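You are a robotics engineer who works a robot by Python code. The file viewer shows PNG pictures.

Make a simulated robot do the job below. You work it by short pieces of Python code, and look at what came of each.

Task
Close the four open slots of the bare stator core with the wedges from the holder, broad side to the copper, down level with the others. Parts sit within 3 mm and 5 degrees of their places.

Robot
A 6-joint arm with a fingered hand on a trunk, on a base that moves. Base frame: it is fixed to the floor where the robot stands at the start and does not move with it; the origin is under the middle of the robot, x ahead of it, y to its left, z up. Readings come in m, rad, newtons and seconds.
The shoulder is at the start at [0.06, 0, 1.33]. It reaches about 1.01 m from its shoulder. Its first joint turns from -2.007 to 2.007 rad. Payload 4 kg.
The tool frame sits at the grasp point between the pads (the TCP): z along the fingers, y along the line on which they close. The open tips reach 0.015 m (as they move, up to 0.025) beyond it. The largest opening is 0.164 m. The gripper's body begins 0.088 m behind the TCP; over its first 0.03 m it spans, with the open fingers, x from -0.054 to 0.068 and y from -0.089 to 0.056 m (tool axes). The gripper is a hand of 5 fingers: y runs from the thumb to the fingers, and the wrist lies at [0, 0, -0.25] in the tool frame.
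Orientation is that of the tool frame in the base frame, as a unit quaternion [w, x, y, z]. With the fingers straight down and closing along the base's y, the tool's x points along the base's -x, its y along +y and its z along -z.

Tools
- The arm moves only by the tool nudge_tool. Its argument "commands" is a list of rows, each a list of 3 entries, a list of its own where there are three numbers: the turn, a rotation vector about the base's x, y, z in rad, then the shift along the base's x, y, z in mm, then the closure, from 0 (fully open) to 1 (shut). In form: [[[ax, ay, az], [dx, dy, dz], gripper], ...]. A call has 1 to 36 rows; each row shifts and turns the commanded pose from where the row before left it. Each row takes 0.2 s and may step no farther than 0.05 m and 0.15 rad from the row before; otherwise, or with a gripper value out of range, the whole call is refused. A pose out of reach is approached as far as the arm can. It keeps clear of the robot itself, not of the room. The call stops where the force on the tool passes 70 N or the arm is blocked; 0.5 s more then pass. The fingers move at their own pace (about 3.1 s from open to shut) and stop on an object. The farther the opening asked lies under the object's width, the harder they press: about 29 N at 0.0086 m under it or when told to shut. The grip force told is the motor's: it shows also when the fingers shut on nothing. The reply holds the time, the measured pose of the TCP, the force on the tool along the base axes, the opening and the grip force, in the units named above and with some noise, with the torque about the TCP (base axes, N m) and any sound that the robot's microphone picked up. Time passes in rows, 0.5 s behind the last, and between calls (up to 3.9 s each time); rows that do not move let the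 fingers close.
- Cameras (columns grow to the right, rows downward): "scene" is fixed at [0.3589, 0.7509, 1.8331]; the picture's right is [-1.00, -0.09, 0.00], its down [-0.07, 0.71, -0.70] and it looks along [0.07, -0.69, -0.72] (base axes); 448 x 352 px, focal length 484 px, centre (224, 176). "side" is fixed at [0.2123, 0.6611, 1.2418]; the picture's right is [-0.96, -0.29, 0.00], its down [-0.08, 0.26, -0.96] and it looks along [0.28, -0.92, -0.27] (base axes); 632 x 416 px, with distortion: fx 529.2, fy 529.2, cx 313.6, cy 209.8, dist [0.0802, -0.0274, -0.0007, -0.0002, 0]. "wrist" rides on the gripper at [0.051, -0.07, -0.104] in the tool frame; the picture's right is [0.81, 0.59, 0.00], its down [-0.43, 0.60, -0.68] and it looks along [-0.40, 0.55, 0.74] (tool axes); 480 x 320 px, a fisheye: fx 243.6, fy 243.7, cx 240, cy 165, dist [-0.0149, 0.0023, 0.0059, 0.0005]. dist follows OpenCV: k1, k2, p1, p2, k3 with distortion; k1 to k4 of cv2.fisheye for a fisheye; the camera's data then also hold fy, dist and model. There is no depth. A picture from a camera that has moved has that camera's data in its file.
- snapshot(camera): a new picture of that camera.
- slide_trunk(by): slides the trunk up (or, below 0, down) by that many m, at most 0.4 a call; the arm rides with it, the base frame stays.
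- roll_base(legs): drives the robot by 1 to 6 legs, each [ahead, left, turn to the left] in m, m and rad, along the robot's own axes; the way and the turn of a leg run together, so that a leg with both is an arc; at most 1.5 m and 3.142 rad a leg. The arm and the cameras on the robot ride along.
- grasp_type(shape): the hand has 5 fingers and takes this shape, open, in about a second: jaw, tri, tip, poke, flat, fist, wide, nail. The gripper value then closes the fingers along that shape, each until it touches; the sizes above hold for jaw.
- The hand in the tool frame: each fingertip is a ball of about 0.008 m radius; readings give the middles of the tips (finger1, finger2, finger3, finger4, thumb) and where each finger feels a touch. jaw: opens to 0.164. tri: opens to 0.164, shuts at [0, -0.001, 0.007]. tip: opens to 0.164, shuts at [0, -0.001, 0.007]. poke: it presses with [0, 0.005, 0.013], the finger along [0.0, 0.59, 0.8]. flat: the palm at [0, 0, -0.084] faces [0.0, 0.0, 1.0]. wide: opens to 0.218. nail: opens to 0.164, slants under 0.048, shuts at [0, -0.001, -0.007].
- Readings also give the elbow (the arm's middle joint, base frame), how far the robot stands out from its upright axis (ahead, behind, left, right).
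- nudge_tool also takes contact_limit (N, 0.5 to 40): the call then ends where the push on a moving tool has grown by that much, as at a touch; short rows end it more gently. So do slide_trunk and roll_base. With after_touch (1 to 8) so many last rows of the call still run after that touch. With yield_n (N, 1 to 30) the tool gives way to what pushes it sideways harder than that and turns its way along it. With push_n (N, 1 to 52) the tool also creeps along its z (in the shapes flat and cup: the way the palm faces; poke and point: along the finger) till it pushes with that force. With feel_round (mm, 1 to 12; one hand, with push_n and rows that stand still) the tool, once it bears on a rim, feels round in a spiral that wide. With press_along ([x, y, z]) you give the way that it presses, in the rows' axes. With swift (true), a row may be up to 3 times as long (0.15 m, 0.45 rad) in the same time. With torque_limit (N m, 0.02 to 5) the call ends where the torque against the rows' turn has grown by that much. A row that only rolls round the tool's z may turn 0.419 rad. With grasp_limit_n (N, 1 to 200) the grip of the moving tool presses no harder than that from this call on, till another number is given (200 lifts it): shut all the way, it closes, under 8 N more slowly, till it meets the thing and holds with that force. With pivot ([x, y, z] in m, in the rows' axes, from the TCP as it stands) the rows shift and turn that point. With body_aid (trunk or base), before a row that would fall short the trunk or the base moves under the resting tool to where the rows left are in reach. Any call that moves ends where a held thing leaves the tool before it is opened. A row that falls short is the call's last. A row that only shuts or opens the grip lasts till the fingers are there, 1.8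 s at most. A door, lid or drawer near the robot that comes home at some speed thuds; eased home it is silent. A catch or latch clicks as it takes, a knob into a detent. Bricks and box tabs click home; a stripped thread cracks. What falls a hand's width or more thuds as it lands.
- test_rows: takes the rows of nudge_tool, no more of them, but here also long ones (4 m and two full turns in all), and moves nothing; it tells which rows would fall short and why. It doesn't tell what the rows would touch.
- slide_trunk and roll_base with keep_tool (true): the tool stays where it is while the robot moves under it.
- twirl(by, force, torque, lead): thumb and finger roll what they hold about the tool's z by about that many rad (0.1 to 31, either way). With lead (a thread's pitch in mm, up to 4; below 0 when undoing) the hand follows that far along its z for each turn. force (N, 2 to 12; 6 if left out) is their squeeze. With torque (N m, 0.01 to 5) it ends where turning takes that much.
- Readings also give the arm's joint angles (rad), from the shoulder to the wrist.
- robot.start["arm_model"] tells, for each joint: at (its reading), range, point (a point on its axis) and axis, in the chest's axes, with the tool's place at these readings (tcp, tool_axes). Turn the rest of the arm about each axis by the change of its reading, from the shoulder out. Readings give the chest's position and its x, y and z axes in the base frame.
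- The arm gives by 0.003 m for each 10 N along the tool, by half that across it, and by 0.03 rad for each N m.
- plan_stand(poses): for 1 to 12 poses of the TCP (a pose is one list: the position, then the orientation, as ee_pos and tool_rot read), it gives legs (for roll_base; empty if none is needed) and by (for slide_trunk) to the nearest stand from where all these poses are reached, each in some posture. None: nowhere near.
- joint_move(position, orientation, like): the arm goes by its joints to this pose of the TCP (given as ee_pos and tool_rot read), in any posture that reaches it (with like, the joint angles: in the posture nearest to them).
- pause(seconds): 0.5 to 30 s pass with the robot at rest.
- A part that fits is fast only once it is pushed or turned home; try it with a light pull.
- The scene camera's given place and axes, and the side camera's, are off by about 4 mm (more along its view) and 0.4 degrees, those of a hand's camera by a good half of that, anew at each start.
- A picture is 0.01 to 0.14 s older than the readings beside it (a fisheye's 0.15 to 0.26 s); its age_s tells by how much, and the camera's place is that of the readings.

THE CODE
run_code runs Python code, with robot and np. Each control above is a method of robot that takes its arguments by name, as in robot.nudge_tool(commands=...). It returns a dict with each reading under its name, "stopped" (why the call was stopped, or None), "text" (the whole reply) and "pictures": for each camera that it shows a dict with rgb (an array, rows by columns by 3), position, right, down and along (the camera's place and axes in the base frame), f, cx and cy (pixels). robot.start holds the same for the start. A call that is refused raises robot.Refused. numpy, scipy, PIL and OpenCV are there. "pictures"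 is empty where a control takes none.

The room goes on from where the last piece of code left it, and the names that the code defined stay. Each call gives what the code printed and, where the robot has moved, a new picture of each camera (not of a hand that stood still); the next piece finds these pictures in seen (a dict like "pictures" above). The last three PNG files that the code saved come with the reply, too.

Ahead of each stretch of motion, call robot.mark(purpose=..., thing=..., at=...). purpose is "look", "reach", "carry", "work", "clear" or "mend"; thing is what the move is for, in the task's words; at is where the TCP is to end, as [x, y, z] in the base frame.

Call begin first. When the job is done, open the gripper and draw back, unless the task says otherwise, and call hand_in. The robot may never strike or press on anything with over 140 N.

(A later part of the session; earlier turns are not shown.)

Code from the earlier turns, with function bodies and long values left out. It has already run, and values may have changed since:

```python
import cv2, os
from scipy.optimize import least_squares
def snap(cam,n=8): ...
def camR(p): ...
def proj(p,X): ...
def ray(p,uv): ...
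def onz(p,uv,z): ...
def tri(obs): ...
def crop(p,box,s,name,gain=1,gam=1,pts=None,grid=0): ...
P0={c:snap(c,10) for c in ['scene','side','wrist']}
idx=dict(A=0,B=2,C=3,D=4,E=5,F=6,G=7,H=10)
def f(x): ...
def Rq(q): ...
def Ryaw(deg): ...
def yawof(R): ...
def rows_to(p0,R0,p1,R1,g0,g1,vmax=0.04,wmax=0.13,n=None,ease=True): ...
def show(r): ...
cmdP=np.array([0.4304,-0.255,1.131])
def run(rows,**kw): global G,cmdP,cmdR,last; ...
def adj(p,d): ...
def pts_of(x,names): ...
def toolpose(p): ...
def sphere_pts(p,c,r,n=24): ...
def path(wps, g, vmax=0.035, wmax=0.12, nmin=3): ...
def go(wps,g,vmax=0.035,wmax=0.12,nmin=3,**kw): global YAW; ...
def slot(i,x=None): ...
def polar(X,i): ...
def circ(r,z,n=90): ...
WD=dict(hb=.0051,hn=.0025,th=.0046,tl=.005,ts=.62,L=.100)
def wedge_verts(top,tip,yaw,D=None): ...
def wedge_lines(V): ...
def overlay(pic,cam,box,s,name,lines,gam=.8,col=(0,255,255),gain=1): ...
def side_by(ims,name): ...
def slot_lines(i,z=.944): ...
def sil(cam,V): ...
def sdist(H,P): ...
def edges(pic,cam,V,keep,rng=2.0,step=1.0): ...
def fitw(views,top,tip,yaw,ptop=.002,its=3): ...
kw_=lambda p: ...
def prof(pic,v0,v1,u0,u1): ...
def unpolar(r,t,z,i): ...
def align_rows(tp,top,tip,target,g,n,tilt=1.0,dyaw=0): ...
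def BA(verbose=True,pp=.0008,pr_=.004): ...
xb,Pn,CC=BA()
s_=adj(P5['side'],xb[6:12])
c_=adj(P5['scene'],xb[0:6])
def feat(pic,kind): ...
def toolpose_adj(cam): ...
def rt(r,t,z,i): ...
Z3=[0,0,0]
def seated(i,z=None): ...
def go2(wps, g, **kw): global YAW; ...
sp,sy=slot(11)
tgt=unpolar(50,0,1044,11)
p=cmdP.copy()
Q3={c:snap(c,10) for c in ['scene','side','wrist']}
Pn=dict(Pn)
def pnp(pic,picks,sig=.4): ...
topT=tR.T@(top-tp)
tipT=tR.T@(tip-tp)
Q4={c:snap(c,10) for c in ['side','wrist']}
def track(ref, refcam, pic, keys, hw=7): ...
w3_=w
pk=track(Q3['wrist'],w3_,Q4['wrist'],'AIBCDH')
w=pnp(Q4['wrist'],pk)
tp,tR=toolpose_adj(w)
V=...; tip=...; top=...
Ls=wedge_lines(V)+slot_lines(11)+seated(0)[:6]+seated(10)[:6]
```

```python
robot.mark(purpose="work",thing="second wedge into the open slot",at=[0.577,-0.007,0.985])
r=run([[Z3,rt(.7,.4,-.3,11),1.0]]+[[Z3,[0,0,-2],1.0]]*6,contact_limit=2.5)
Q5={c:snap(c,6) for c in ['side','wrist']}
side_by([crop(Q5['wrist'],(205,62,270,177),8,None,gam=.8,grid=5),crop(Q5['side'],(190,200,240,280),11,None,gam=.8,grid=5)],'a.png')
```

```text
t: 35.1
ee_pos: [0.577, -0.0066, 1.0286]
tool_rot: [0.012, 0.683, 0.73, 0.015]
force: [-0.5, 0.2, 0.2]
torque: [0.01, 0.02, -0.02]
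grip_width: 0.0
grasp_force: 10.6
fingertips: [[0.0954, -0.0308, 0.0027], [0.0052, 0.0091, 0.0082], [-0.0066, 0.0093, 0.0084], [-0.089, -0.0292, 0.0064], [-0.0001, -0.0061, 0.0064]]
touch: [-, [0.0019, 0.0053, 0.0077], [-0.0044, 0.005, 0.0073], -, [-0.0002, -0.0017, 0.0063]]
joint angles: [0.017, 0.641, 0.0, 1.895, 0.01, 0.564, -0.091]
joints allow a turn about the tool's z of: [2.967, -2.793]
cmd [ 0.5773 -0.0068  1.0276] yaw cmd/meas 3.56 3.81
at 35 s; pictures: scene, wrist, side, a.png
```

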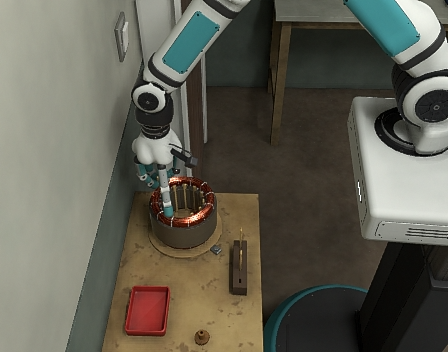

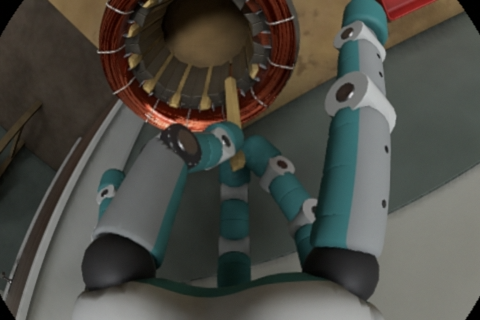

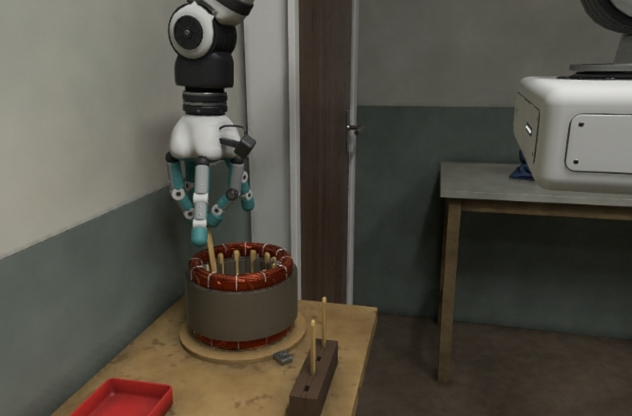

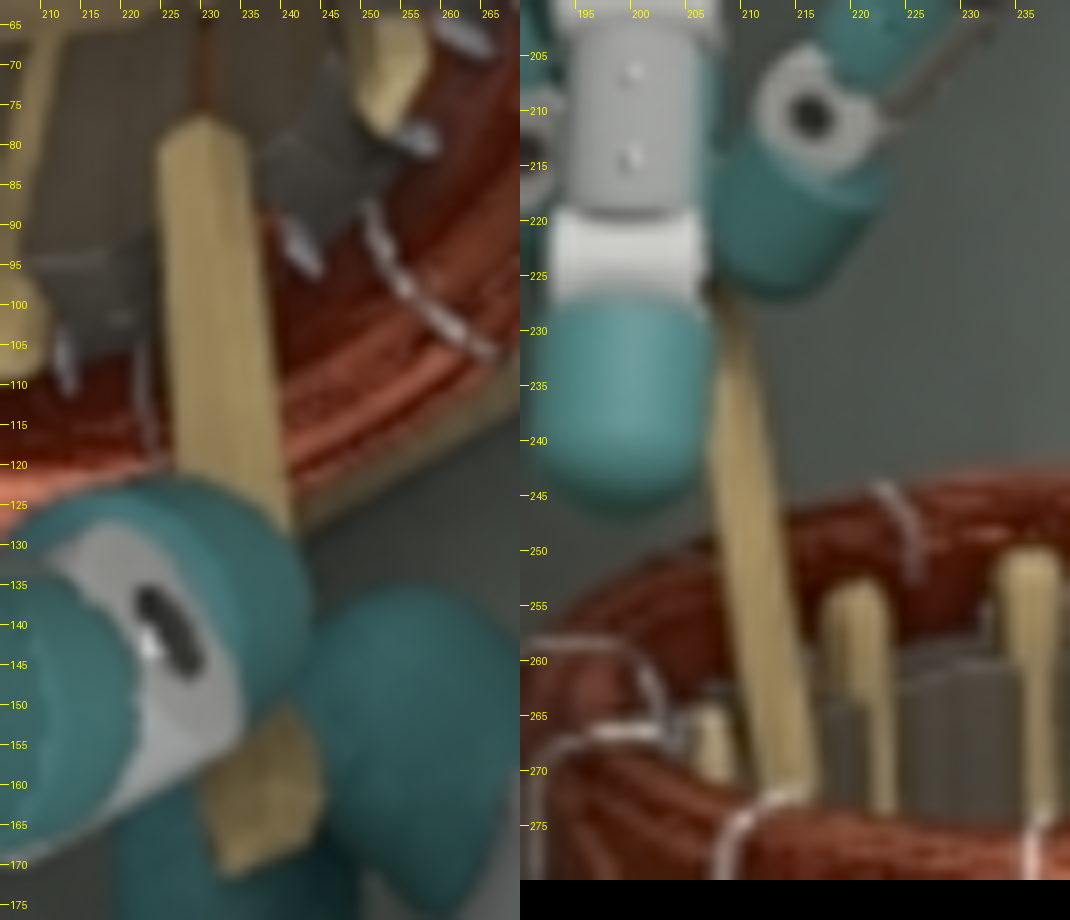

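```python
robot.mark(purpose="mend",thing="second wedge, off the slot's lip",at=[0.577,-0.007,1.043])
r=run([[Z3,[0,0,5],1.0]]*3)
Q6={c:snap(c,10) for c in ['side','wrist']}
pk=track(Q3['wrist'],w3_,Q6['wrist'],'AIBCDH');print(pk)
w=pnp(Q6['wrist'],pk);tp,tR=toolpose_adj(w)
top=tp+tR@[-.0003,.001,-.008];tip=tp+tR@[-.001,-.013,.091]
Ls=wedge_lines(wedge_verts(top,tip,3.6))+slot_lines(11)+seated(0)[:6]+seated(10)[:6]
side_by([overlay(Q6['wrist'],w,(200,55,270,175),9,None,Ls),overlay(Q6['side'],s_,(190,195,235,275),13,None,Ls)],'b.png')
```

```text
t: 36.2
ee_pos: [0.5765, -0.0061, 1.0421]
tool_rot: [0.012, 0.683, 0.73, 0.015]
force: [0.3, 0.4, 0.5]
torque: [-0.01, -0.02, -0.05]
grip_width: 0.0
grasp_force: 10.8
fingertips: [[0.0954, -0.0308, 0.0027], [0.0052, 0.0091, 0.0082], [-0.0066, 0.0093, 0.0084], [-0.089, -0.0292, 0.0064], [-0.0001, -0.0061, 0.0064]]
touch: [-, [0.0021, 0.005, 0.0074], [-0.0044, 0.0057, 0.0078], -, [0.0002, -0.0008, 0.0064]]
joint angles: [0.017, 0.611, 0.0, 1.897, 0.009, 0.593, -0.091]
joints allow a turn about the tool's z of: [2.967, -2.793]
cmd [ 0.5773 -0.0068  1.0426] yaw cmd/meas 3.56 3.81
{'A': array([205.10960283, 100.59332283]), 'I': array([176.31295557,  98.05533977]), 'B': array([151.3887719 ,  83.02531722]), 'C': array([136.52694131,  58.94638692]), 'D': array([135.96755719,  29.48204275]), 'H': array([252.42931133,  68.61270943])}
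pnp [-0.0003  0.0003  0.0001  0.0017  0.0017 -0.0003] [ 0.  -0.1 -0.1 -0.2  0.1  0.2 -0.  -0.  -0.  -0.1 -0.1  0.3]
at 36 s; pictures: scene, wrist, side, b.png
```

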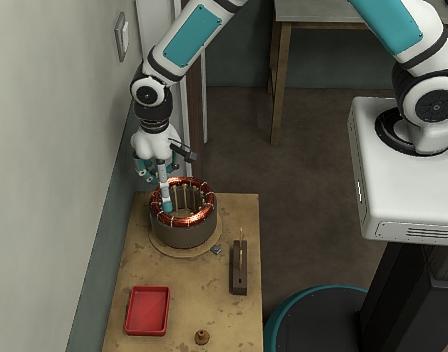

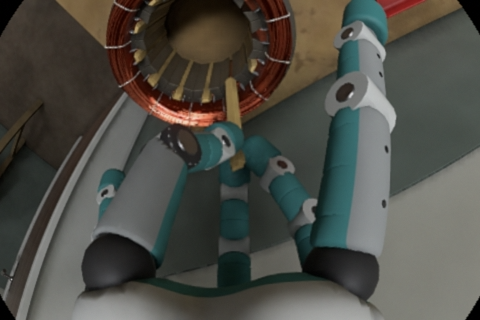

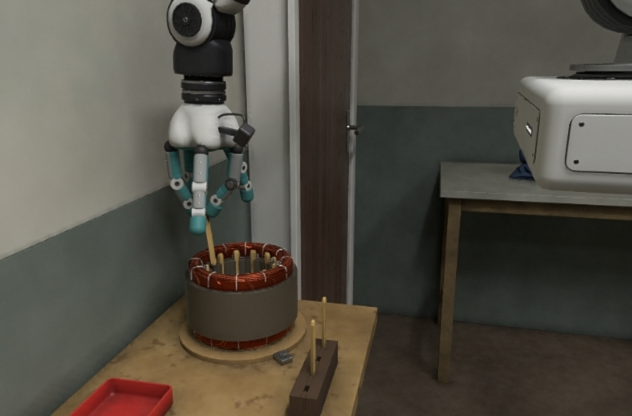

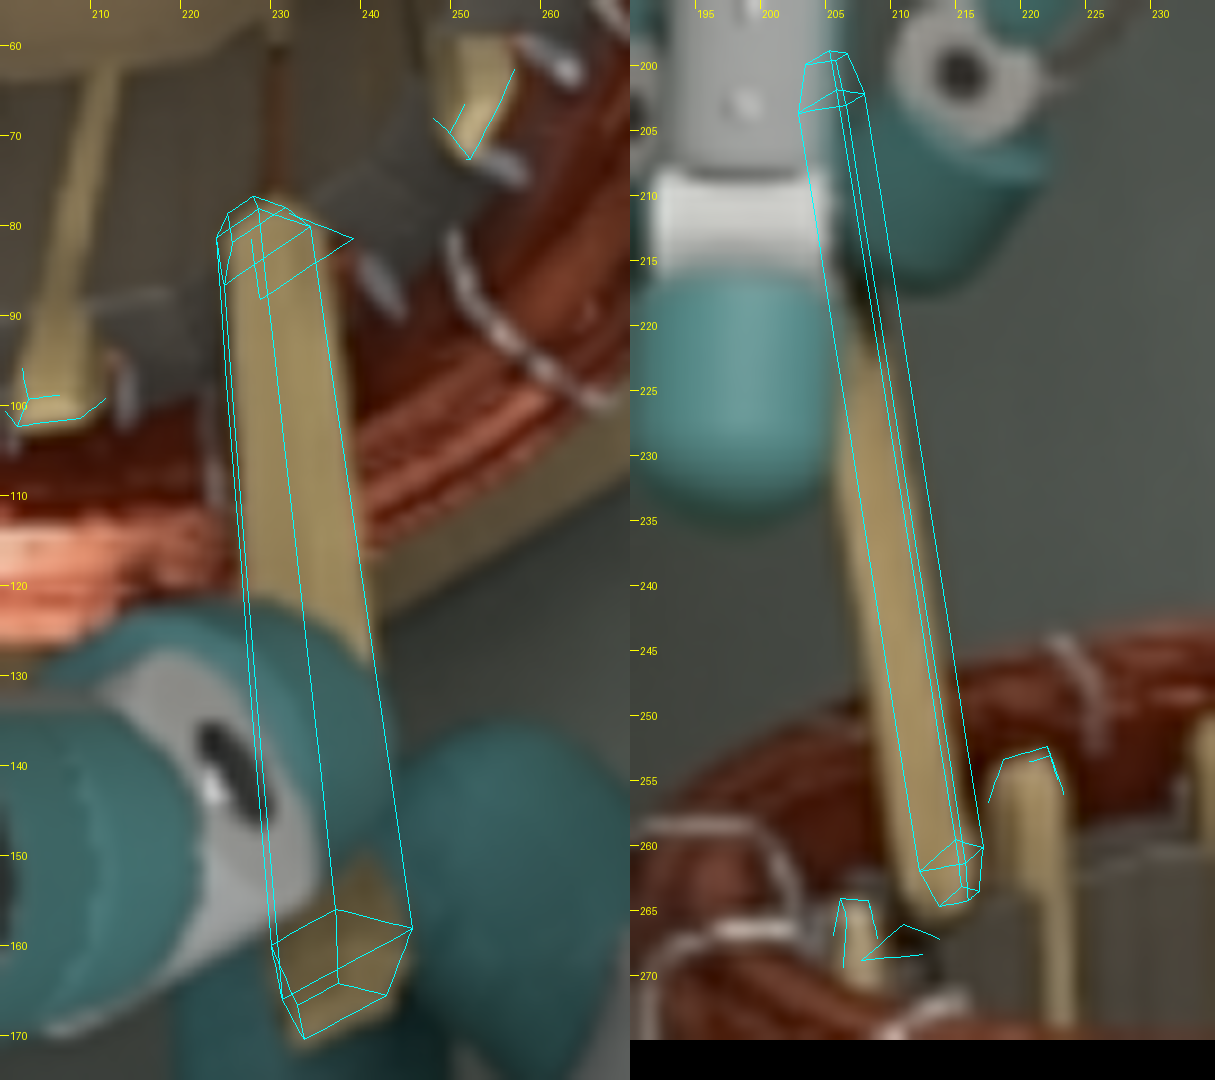

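```python
WD.update(hb=.0054,hn=.0027,th=.0049)
top,tip,V=fitw([(feat(Q6['wrist'],'yel'),w,lambda p:p[1]<118 or p[1]>162 and p[0]<240),(feat(Q6['side'],'yel'),s_,lambda p:p[1]>236 and not(p[0]>214.5 and 250<p[1]<262))],tp+tR@[-.0003,.001,-.008],tp+tR@[0,-.0125,.091],3.6,its=4,ptop=.0007)
print('top',polar(top,11),tR.T@(top-tp),'tip',polar(tip,11),tR.T@(tip-tp))
Ls=wedge_lines(V)+slot_lines(11)+seated(0)[:6]+seated(10)[:6]
side_by([overlay(Q6['wrist'],w,(200,55,270,175),9,None,Ls),overlay(Q6['side'],s_,(190,195,235,275),13,None,Ls)],'b.png')
```

```text
n edges [109, 53] rms 0.66 sd mm [0.14 0.13 0.36]
top [ 5.3900e+01 -2.0000e-01  1.0482e+03] [-0.00255896  0.00361615 -0.00547788] tip [ 43.4   1.2 948.7] [-0.00102608 -0.01102329  0.09343287]
at 36 s; pictures: b.png
```

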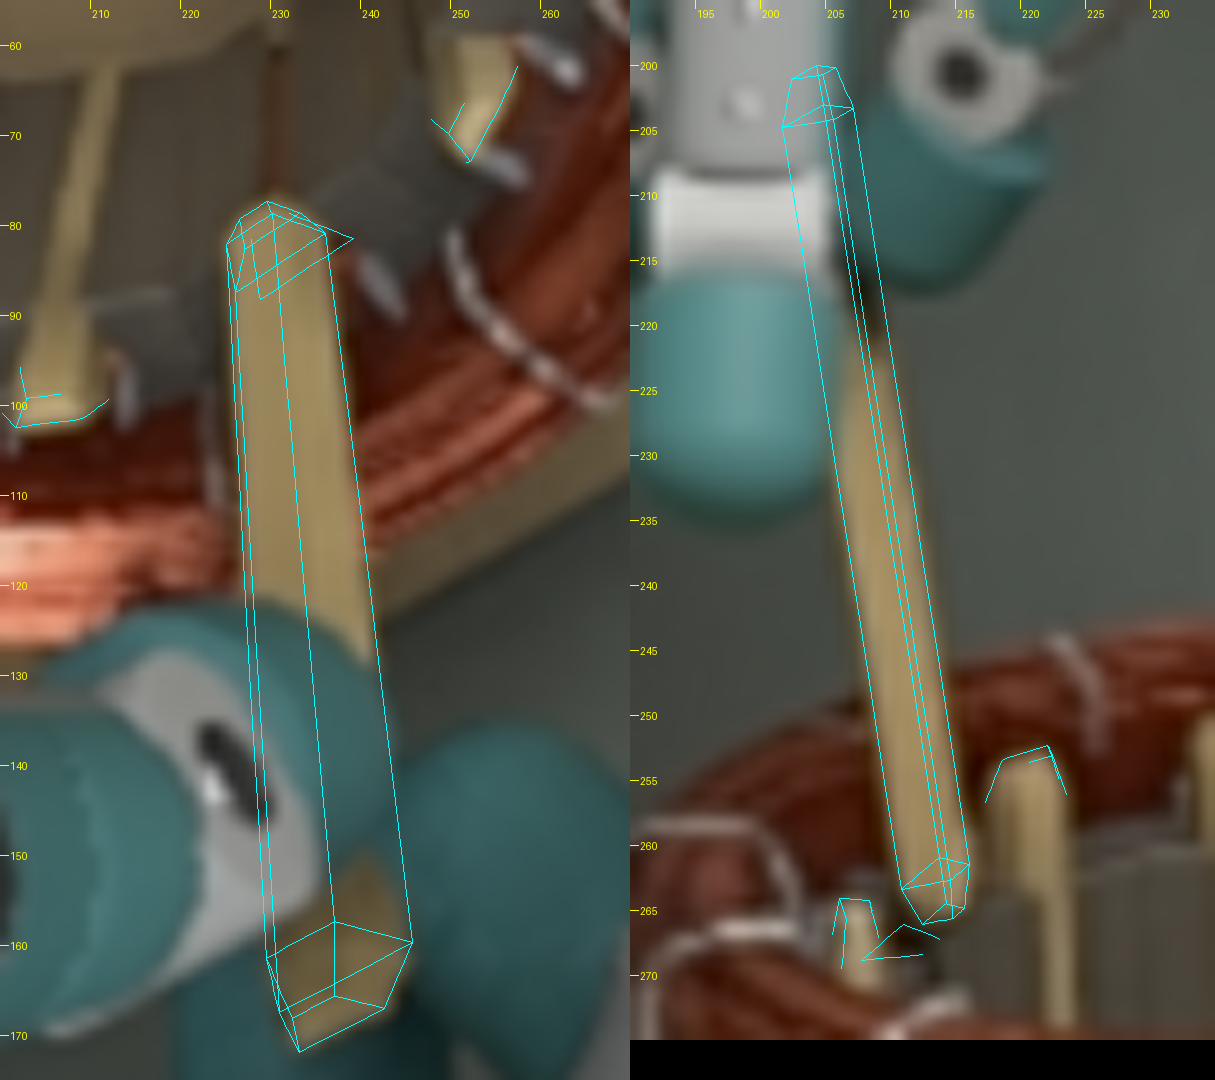

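```python
top=unpolar(52.7,.5,1048.6,11);tip=unpolar(43.2,1.3,949,11)
topT=tR.T@(top-tp);tipT=tR.T@(tip-tp)
r=run(align_rows(tp,top,tip,unpolar(49.8,0,947,11),1.0,4,tilt=.95),contact_limit=3)
def measure(i,keys,ref,refcam,sidekeep,n=10,ptop=.0007,use_side=True,sbox=None):
    global w,tp,tR,top,tip,Q
    Q={c:snap(c,n) for c in ['side','wrist','scene']}
    pk=track(ref,refcam,Q['wrist'],keys);print(list(pk))
    w=pnp(Q['wrist'],pk);tp,tR=toolpose_adj(w)
    vs=[(feat(Q['wrist'],'yel'),w,lambda p:p[1]<118 or p[1]>162 and p[0]<240)]
    if use_side: vs.append((feat(Q['side'],'yel'),s_,sidekeep))
    top,tip,V=fitw(vs,tp+tR@topT,tp+tR@tipT,slot(i)[1],its=4,ptop=ptop)
    print('top',polar(top,i),tR.T@(top-tp),'tip',polar(tip,i),tR.T@(tip-tp))
    Ls=wedge_lines(V)+slot_lines(i)
    u=proj(s_,unpolar(49,0,944,i))[0].astype(int)
    side_by([overlay(Q['wrist'],w,(200,55,270,175),9,None,Ls),overlay(Q['side'],s_,(u[0]-22,u[1]-72,u[0]+23,u[1]+8),13,None,Ls)],'b.png')
    side_by([crop(Q['wrist'],(210,58,255,103),16,None,gam=.8,grid=5),crop(Q['side'],(u[0]-15,u[1]-35,u[0]+15,u[1]+10),16,None,gam=.8,grid=5)],'a.png')
measure(11,'AIBCDH',Q3['wrist'],w3_,lambda p:p[1]>238 and (p[1]<261 or p[0]>210))
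```

```text
rv deg [-0.11 -5.19  0.  ] shift [-1.8 -0.7 -1.7]
t: 37.3
ee_pos: [0.5758, -0.0082, 1.0416]
tool_rot: [0.048, 0.684, 0.727, 0.046]
force: [-0.4, 0.2, -0.3]
torque: [0.01, 0.01, -0.02]
grip_width: 0.0004
grasp_force: 10.1
fingertips: [[0.0954, -0.0308, 0.0027], [0.0052, 0.0091, 0.0082], [-0.0066, 0.0093, 0.0084], [-0.089, -0.0292, 0.0064], [0.0, -0.0063, 0.0043]]
touch: [-, [0.0017, 0.0045, 0.0064], [-0.0041, 0.0039, 0.0064], -, [0.0002, -0.0014, 0.0066]]
joint angles: [0.019, 0.571, 0.0, 1.984, 0.01, 0.45, -0.089]
joints allow a turn about the tool's z of: [2.967, -2.793]
cmd [ 0.5755 -0.0075  1.0409] yaw cmd/meas 3.6 3.52
['A', 'I', 'B', 'C', 'D', 'H']
pnp [-0.0006 -0.0001  0.0003  0.      0.0026 -0.0013] [-0.4  0.3  0.3 -0.5  0.3 -0.1  0.   0.  -0.2 -0.1 -0.2  0.3]
n edges [105, 51] rms 0.54 sd mm [0.18 0.14 0.34]
top [ 5.0700e+01 -4.0000e-01  1.0478e+03] [-0.00183887  0.00328904 -0.00588443] tip [ 50.2  -2.9 947.8] [-0.0036064  -0.01048351  0.09314685]
at 37 s; pictures: scene, wrist, side, b.png, a.png
```

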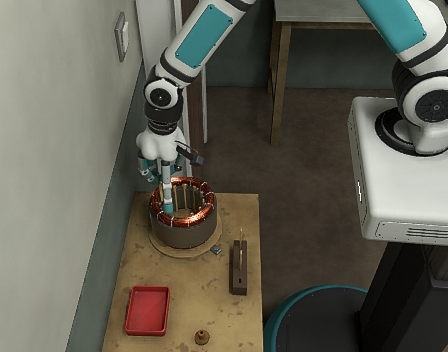

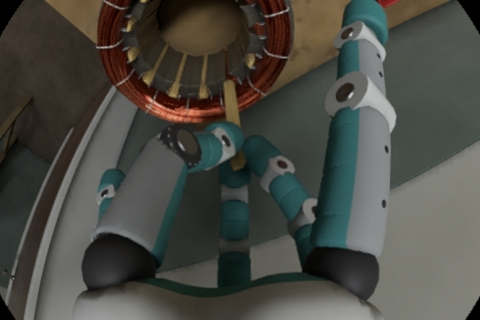

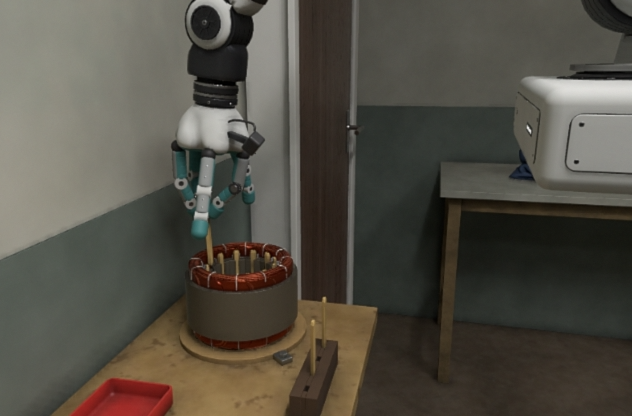

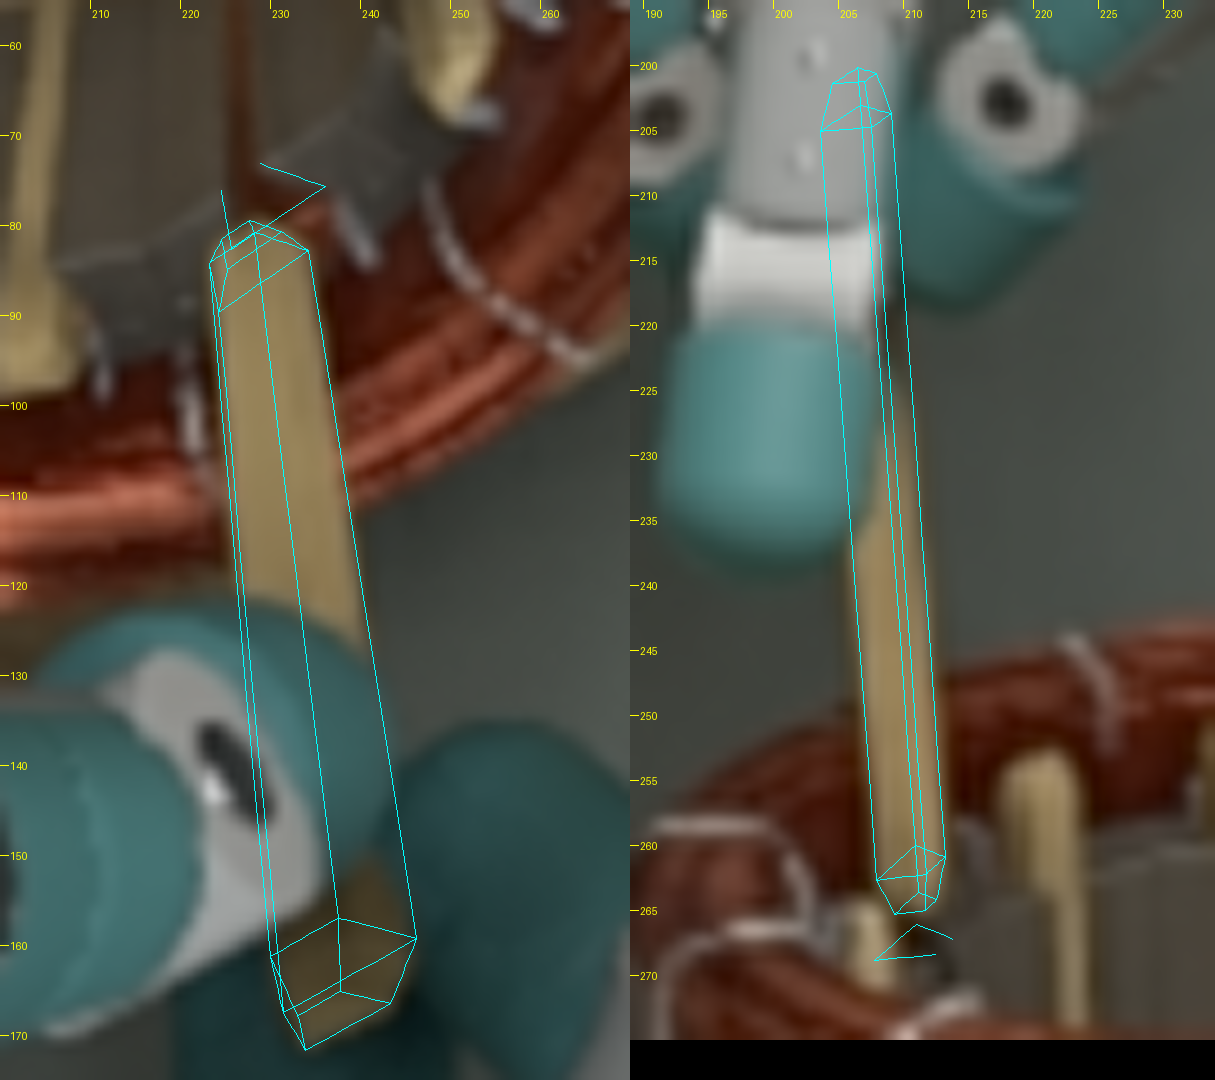

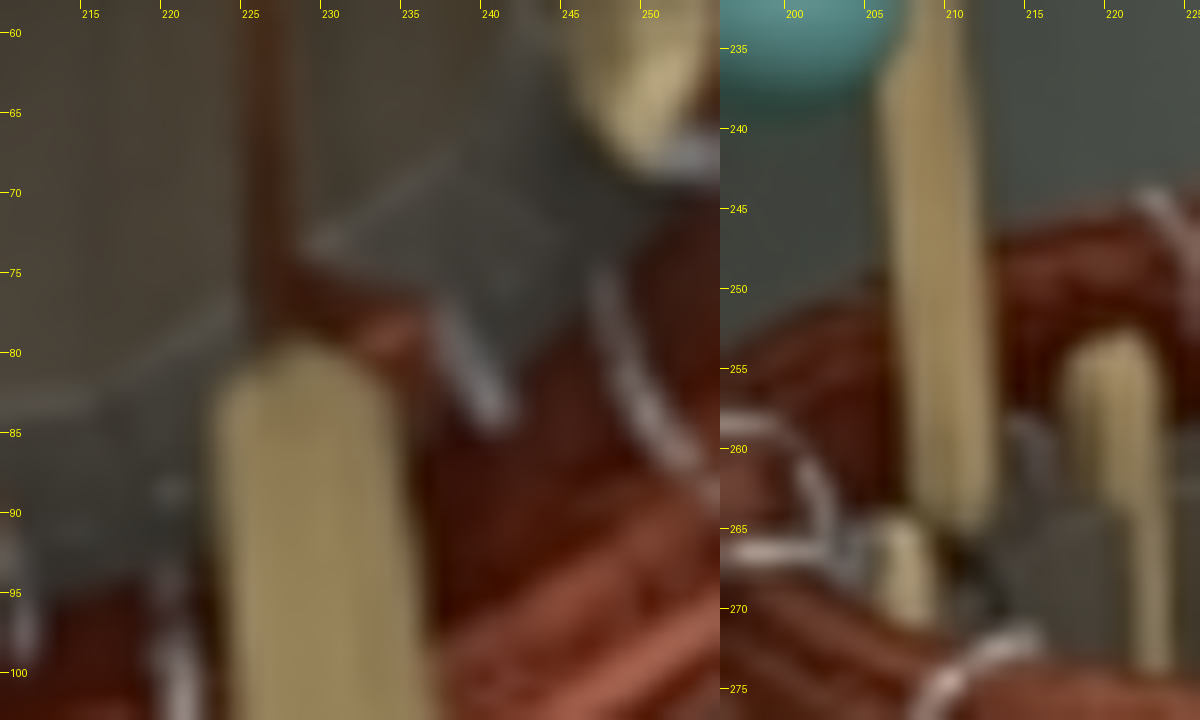

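```python
topT=tR.T@(top-tp);tipT=tR.T@(tip-tp);R7=(Q['wrist'],w)
r=run([[Z3,rt(-.15,1.35,-.8,11),1.0]]*2,contact_limit=3)
measure(11,'AIBCDH',Q3['wrist'],w3_,lambda p:p[1]>240 and (p[1]<261 or p[0]>210))
```

```text
t: 38.2
ee_pos: [0.576, -0.0062, 1.0401]
tool_rot: [0.048, 0.684, 0.727, 0.046]
force: [0.1, 0.6, 0.5]
torque: [0.02, 0.02, 0.01]
grip_width: 0.0
grasp_force: 11.0
fingertips: [[0.0954, -0.0308, 0.0027], [0.0052, 0.0091, 0.0082], [-0.0066, 0.0094, 0.0084], [-0.089, -0.0292, 0.0064], [-0.0005, -0.006, 0.006]]
touch: [-, [0.0023, 0.0051, 0.0068], [-0.0042, 0.0055, 0.0081], -, [0.0002, -0.0016, 0.0065]]
joint angles: [0.014, 0.572, 0.0, 1.986, 0.01, 0.447, -0.086]
joints allow a turn about the tool's z of: [2.967, -2.793]
cmd [ 0.575  -0.0048  1.0393] yaw cmd/meas 3.6 3.52
['A', 'I', 'B', 'C', 'D', 'H']
pnp [-0.0001  0.0008 -0.0004  0.0019  0.0014 -0.0013] [-0.2  0.2  0.3 -0.2  0.2  0.1 -0.2 -0.2 -0.3 -0.1  0.1  0.3]
n edges [109, 49] rms 0.6 sd mm [0.19 0.15 0.38]
top [  50.5    1.4 1046.3] [-0.00184761  0.00273185 -0.00667735] tip [ 49.7   1.9 946.3] [-0.00048594 -0.0114333   0.09230494]
at 38 s; pictures: scene, wrist, side, b.png, a.png
```

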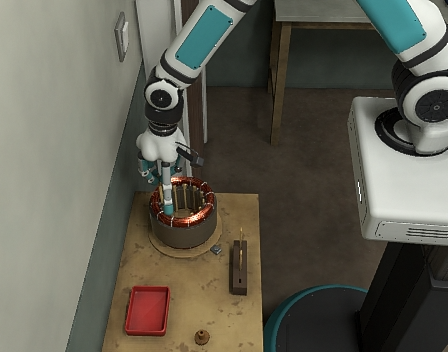

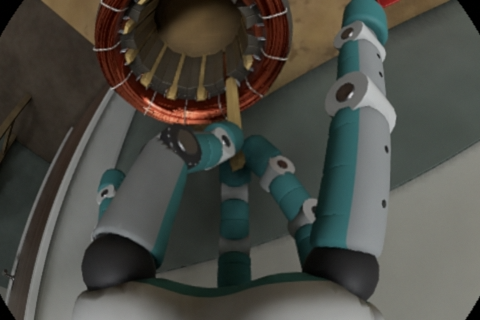

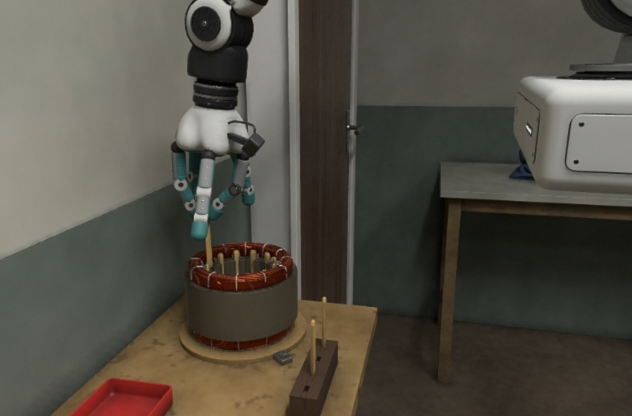

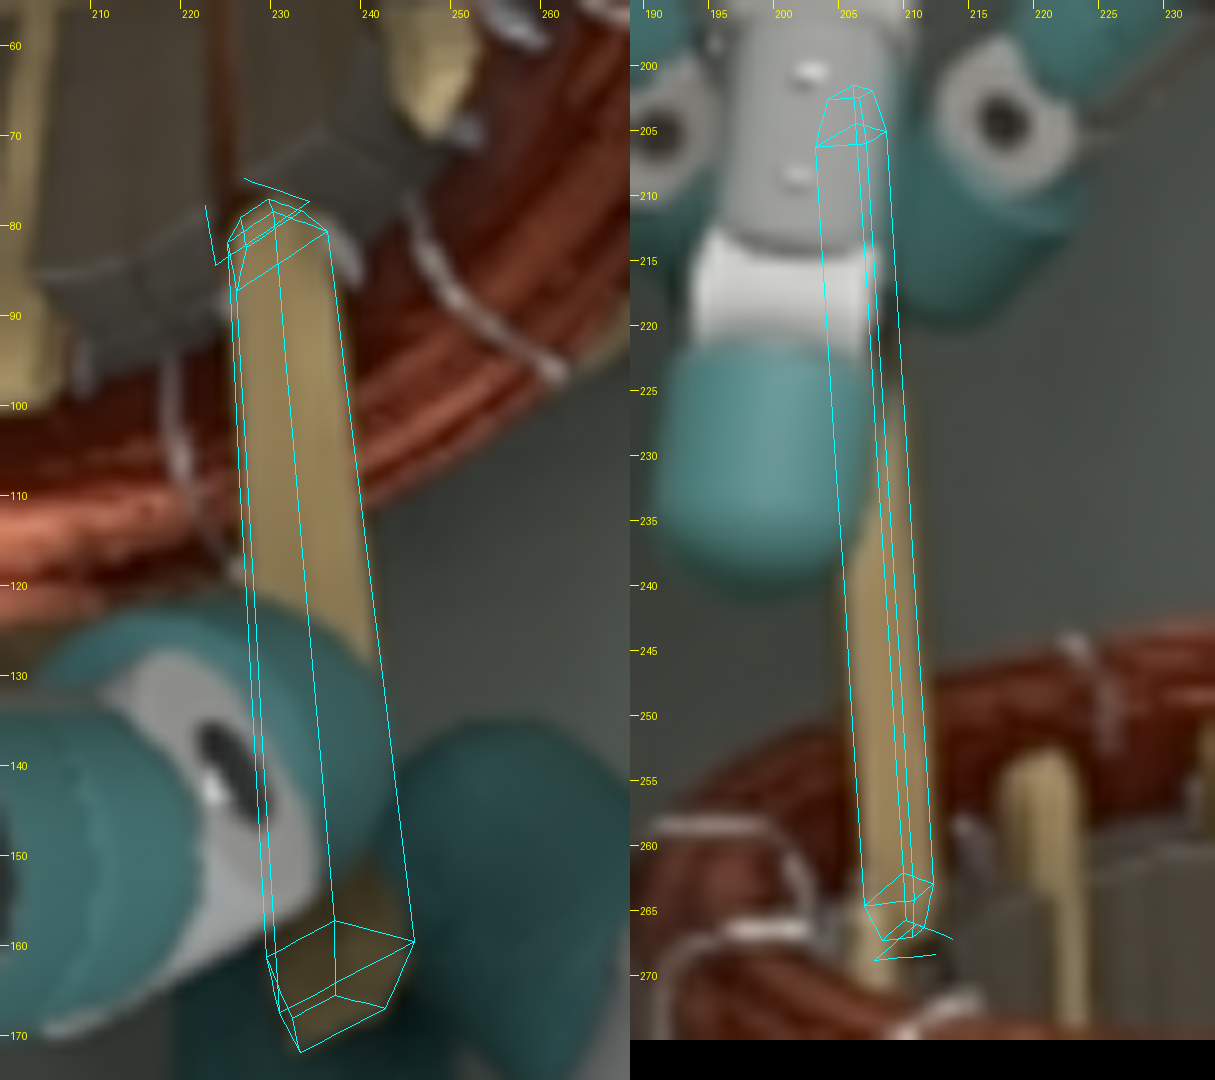

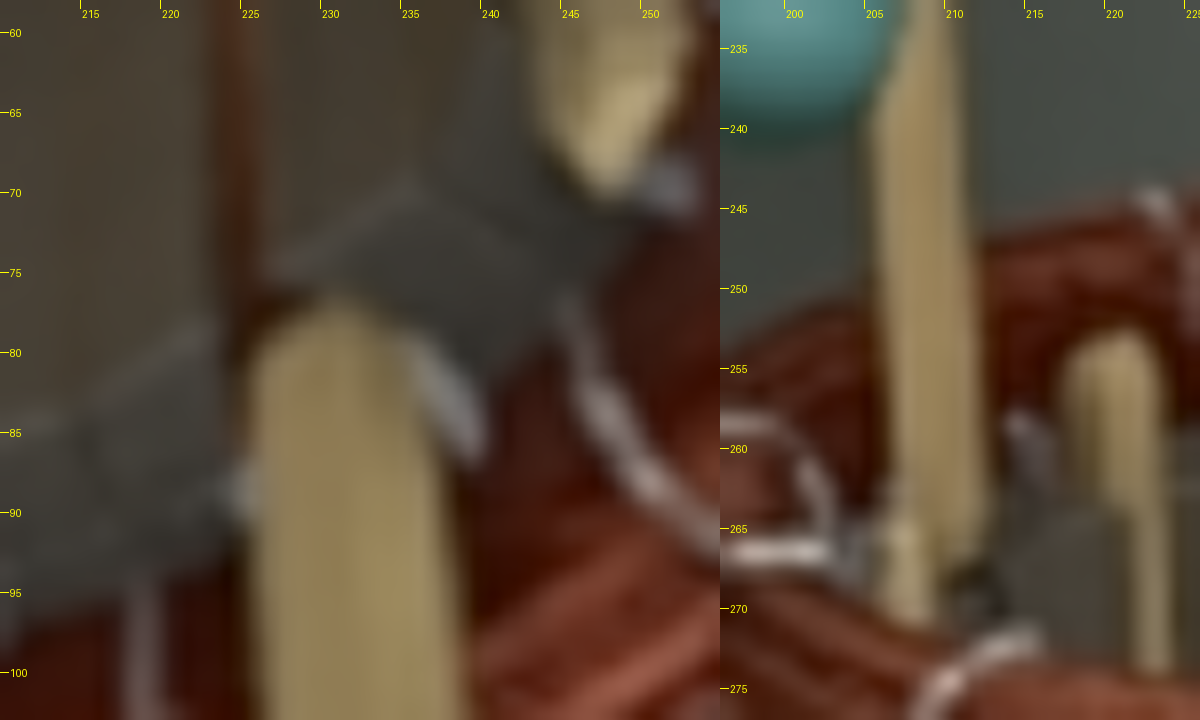

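```python
topT=tR.T@(top-tp);tipT=tR.T@(tip-tp)
robot.mark(purpose="work",thing="second wedge into the open slot",at=[0.575,-0.006,0.985])
r=run([[Z3,rt(0,-1.2,-.5,11),1.0]]+[[Z3,[0,0,-1.7],1.0]]*3,contact_limit=2)
measure(11,'AIBCDH',Q3['wrist'],w3_,lambda p:263>p[1]>244)
```

```text
t: 39.6
ee_pos: [0.5741, -0.0061, 1.0373]
tool_rot: [0.048, 0.684, 0.727, 0.046]
force: [-0.6, 0.1, 0.8]
torque: [-0.03, -0.02, 0.01]
grip_width: 0.0
grasp_force: 13.0
fingertips: [[0.0954, -0.0308, 0.0027], [0.0052, 0.0091, 0.0082], [-0.0066, 0.0094, 0.0084], [-0.089, -0.0292, 0.0064], [-0.0005, -0.006, 0.006]]
touch: [-, [0.002, 0.0048, 0.007], [-0.0038, 0.0047, 0.0081], -, [0.0005, -0.0001, 0.0058]]
joint angles: [0.016, 0.578, 0.0, 1.986, 0.01, 0.442, -0.087]
joints allow a turn about the tool's z of: [2.967, -2.793]
stopped in row 4: the force on the tool changed by as much as was asked; the commanded pose now lies on the row's line, as far along as the tool got
STOPPED stopped in row 4: the force on the tool changed by as much as was asked; the commanded pose now lies on the row's line, as far along as the tool got
cmd [ 0.5751 -0.006   1.0337] yaw cmd/meas 3.6 3.52
['A', 'I', 'B', 'C', 'D', 'H']
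pnp [-0.0002  0.0005  0.0004  0.0022 -0.      0.0001] [ 0.2  0.1  0.1 -0.1  0.2 -0.  -0.  -0.2 -0.3  0.1 -0.2  0.3]
n edges [109, 37] rms 0.51 sd mm [0.17 0.13 0.32]
top [5.0000e+01 8.0000e-01 1.0442e+03] [-0.00189895  0.00271681 -0.00683104] tip [4.950e+01 9.000e-01 9.442e+02] [-0.0009365  -0.01134712  0.09217037]
at 40 s; pictures: scene, wrist, side, b.png, a.png
```

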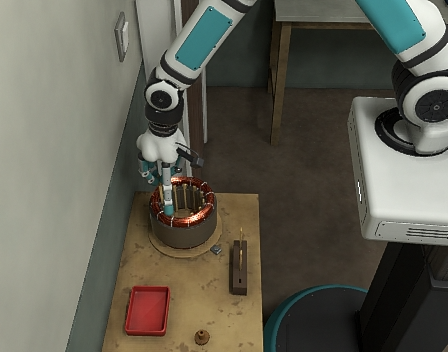

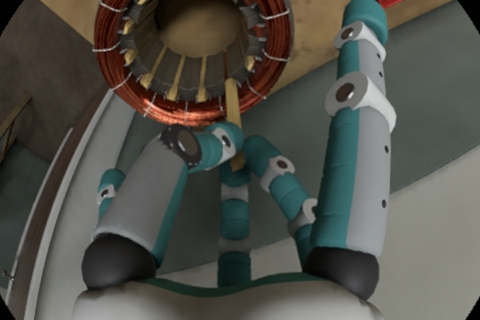

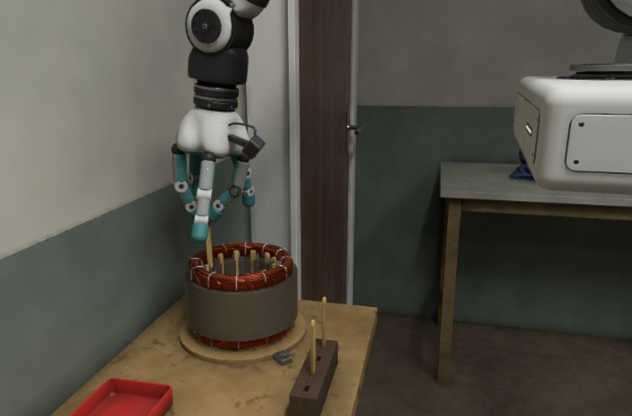

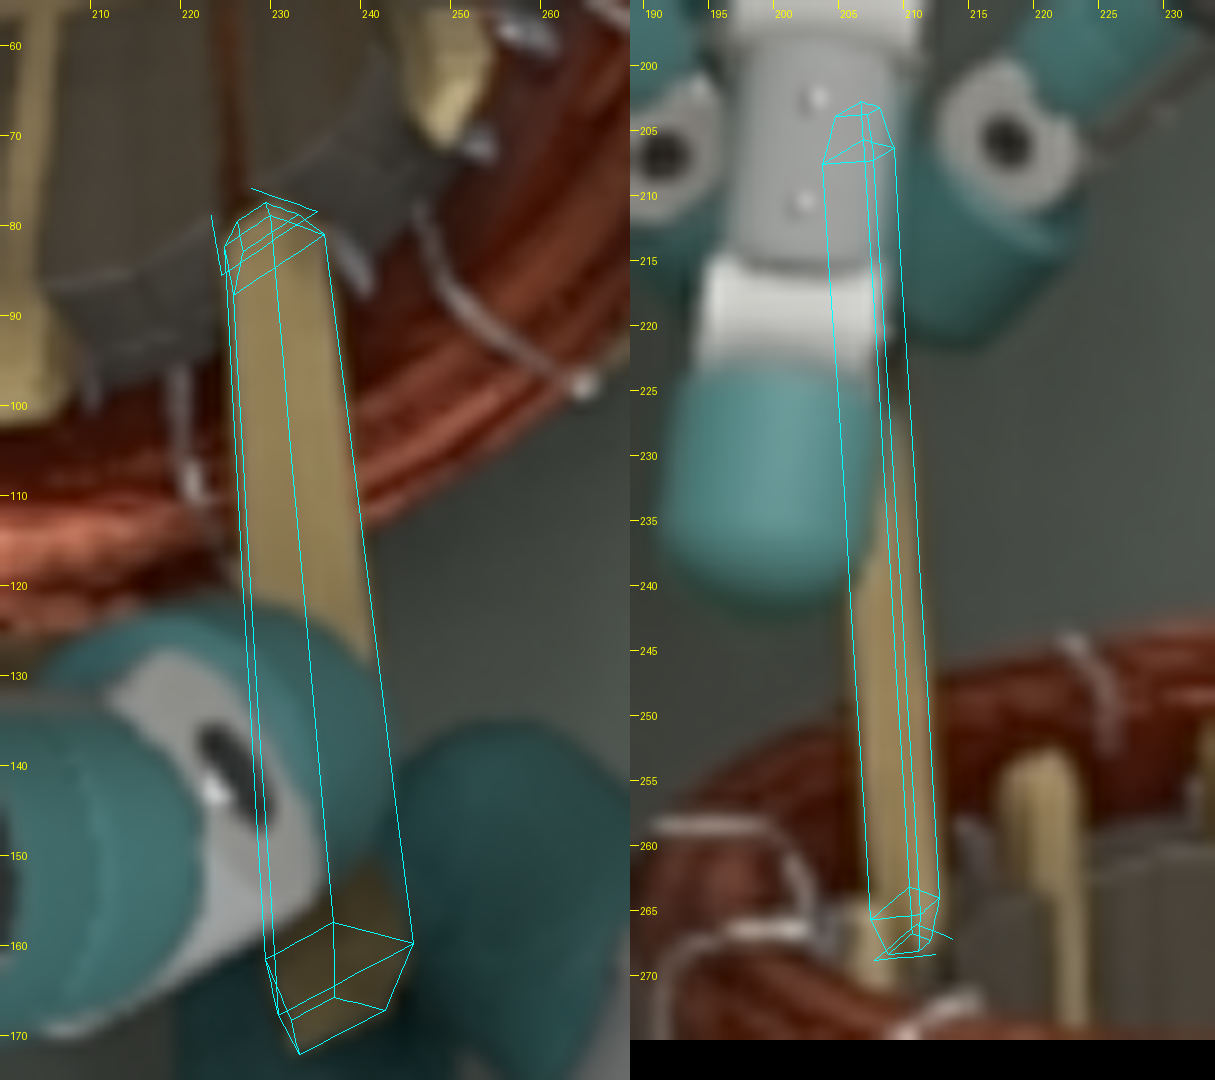

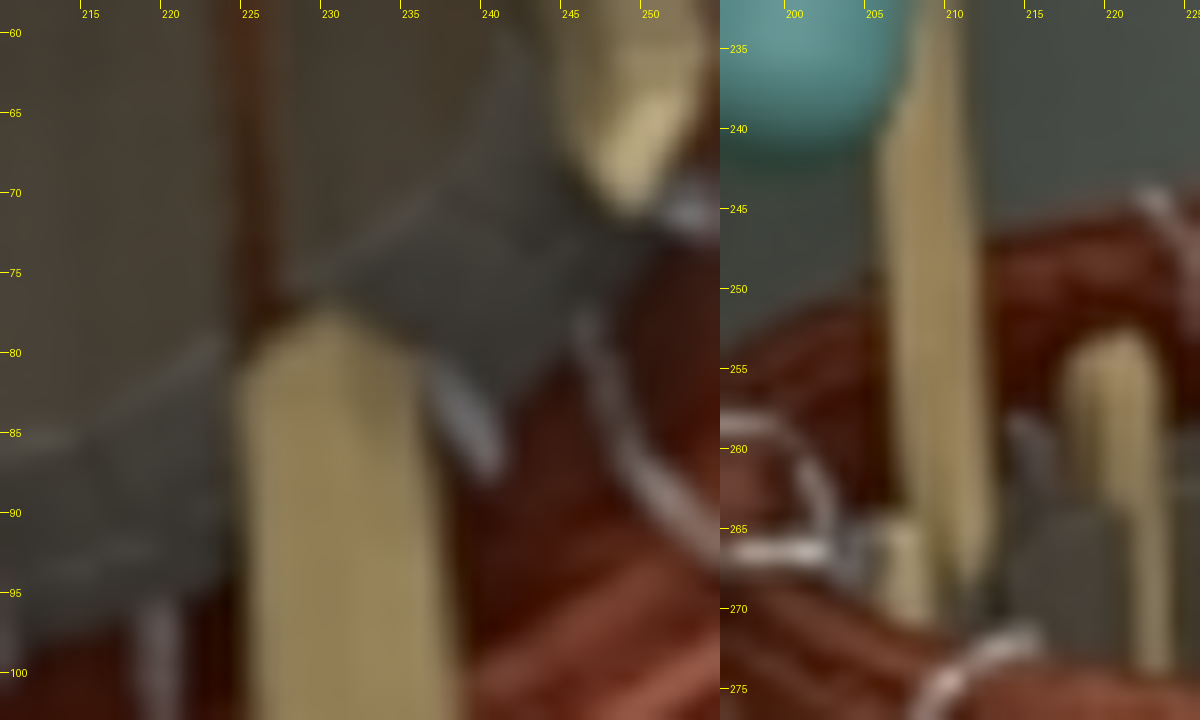

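```python
cmdP[2]=1.0366
topT=tR.T@(top-tp);tipT=tR.T@(tip-tp)
r=run([[Z3,rt(0,-.6,.7,11),1.0],[Z3,rt(0,-.7,0,11),1.0]]+[[Z3,[0,0,-1.7],1.0]]*3,contact_limit=2.5)
measure(11,'AIBCDH',Q3['wrist'],w3_,lambda p:263>p[1]>246)
```

```text
t: 41.1
ee_pos: [0.5736, -0.006, 1.0325]
tool_rot: [0.048, 0.684, 0.727, 0.046]
force: [-0.3, 0.2, 0.4]
torque: [-0.01, 0.01, 0.01]
grip_width: 0.0
grasp_force: 11.1
fingertips: [[0.0954, -0.0308, 0.0027], [0.0052, 0.0091, 0.0082], [-0.0066, 0.0094, 0.0084], [-0.089, -0.0292, 0.0064], [-0.0005, -0.006, 0.006]]
touch: [-, [0.0021, 0.005, 0.0079], [-0.0027, 0.0055, 0.0079], -, [0.0001, -0.001, 0.0073]]
joint angles: [0.016, 0.586, 0.0, 1.986, 0.01, 0.433, -0.087]
joints allow a turn about the tool's z of: [2.967, -2.793]
cmd [ 0.5752 -0.0073  1.0322] yaw cmd/meas 3.6 3.52
['A', 'I', 'B', 'C', 'D', 'H']
pnp [-0.0002  0.0002  0.0005  0.0007  0.0004 -0.0015] [ 0.1  0.1  0.  -0.4  0.3  0.   0.  -0.2 -0.3  0.  -0.3  0.8]
n edges [106, 34] rms 0.54 sd mm [0.21 0.15 0.4 ]
top [  49.1    1.2 1040.6] [-0.001507    0.00213829 -0.0070402 ] tip [ 5.040e+01 -2.000e-01  9.406e+02] [-0.00215953 -0.01015645  0.09219898]
at 41 s; pictures: scene, wrist, side, b.png, a.png
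```

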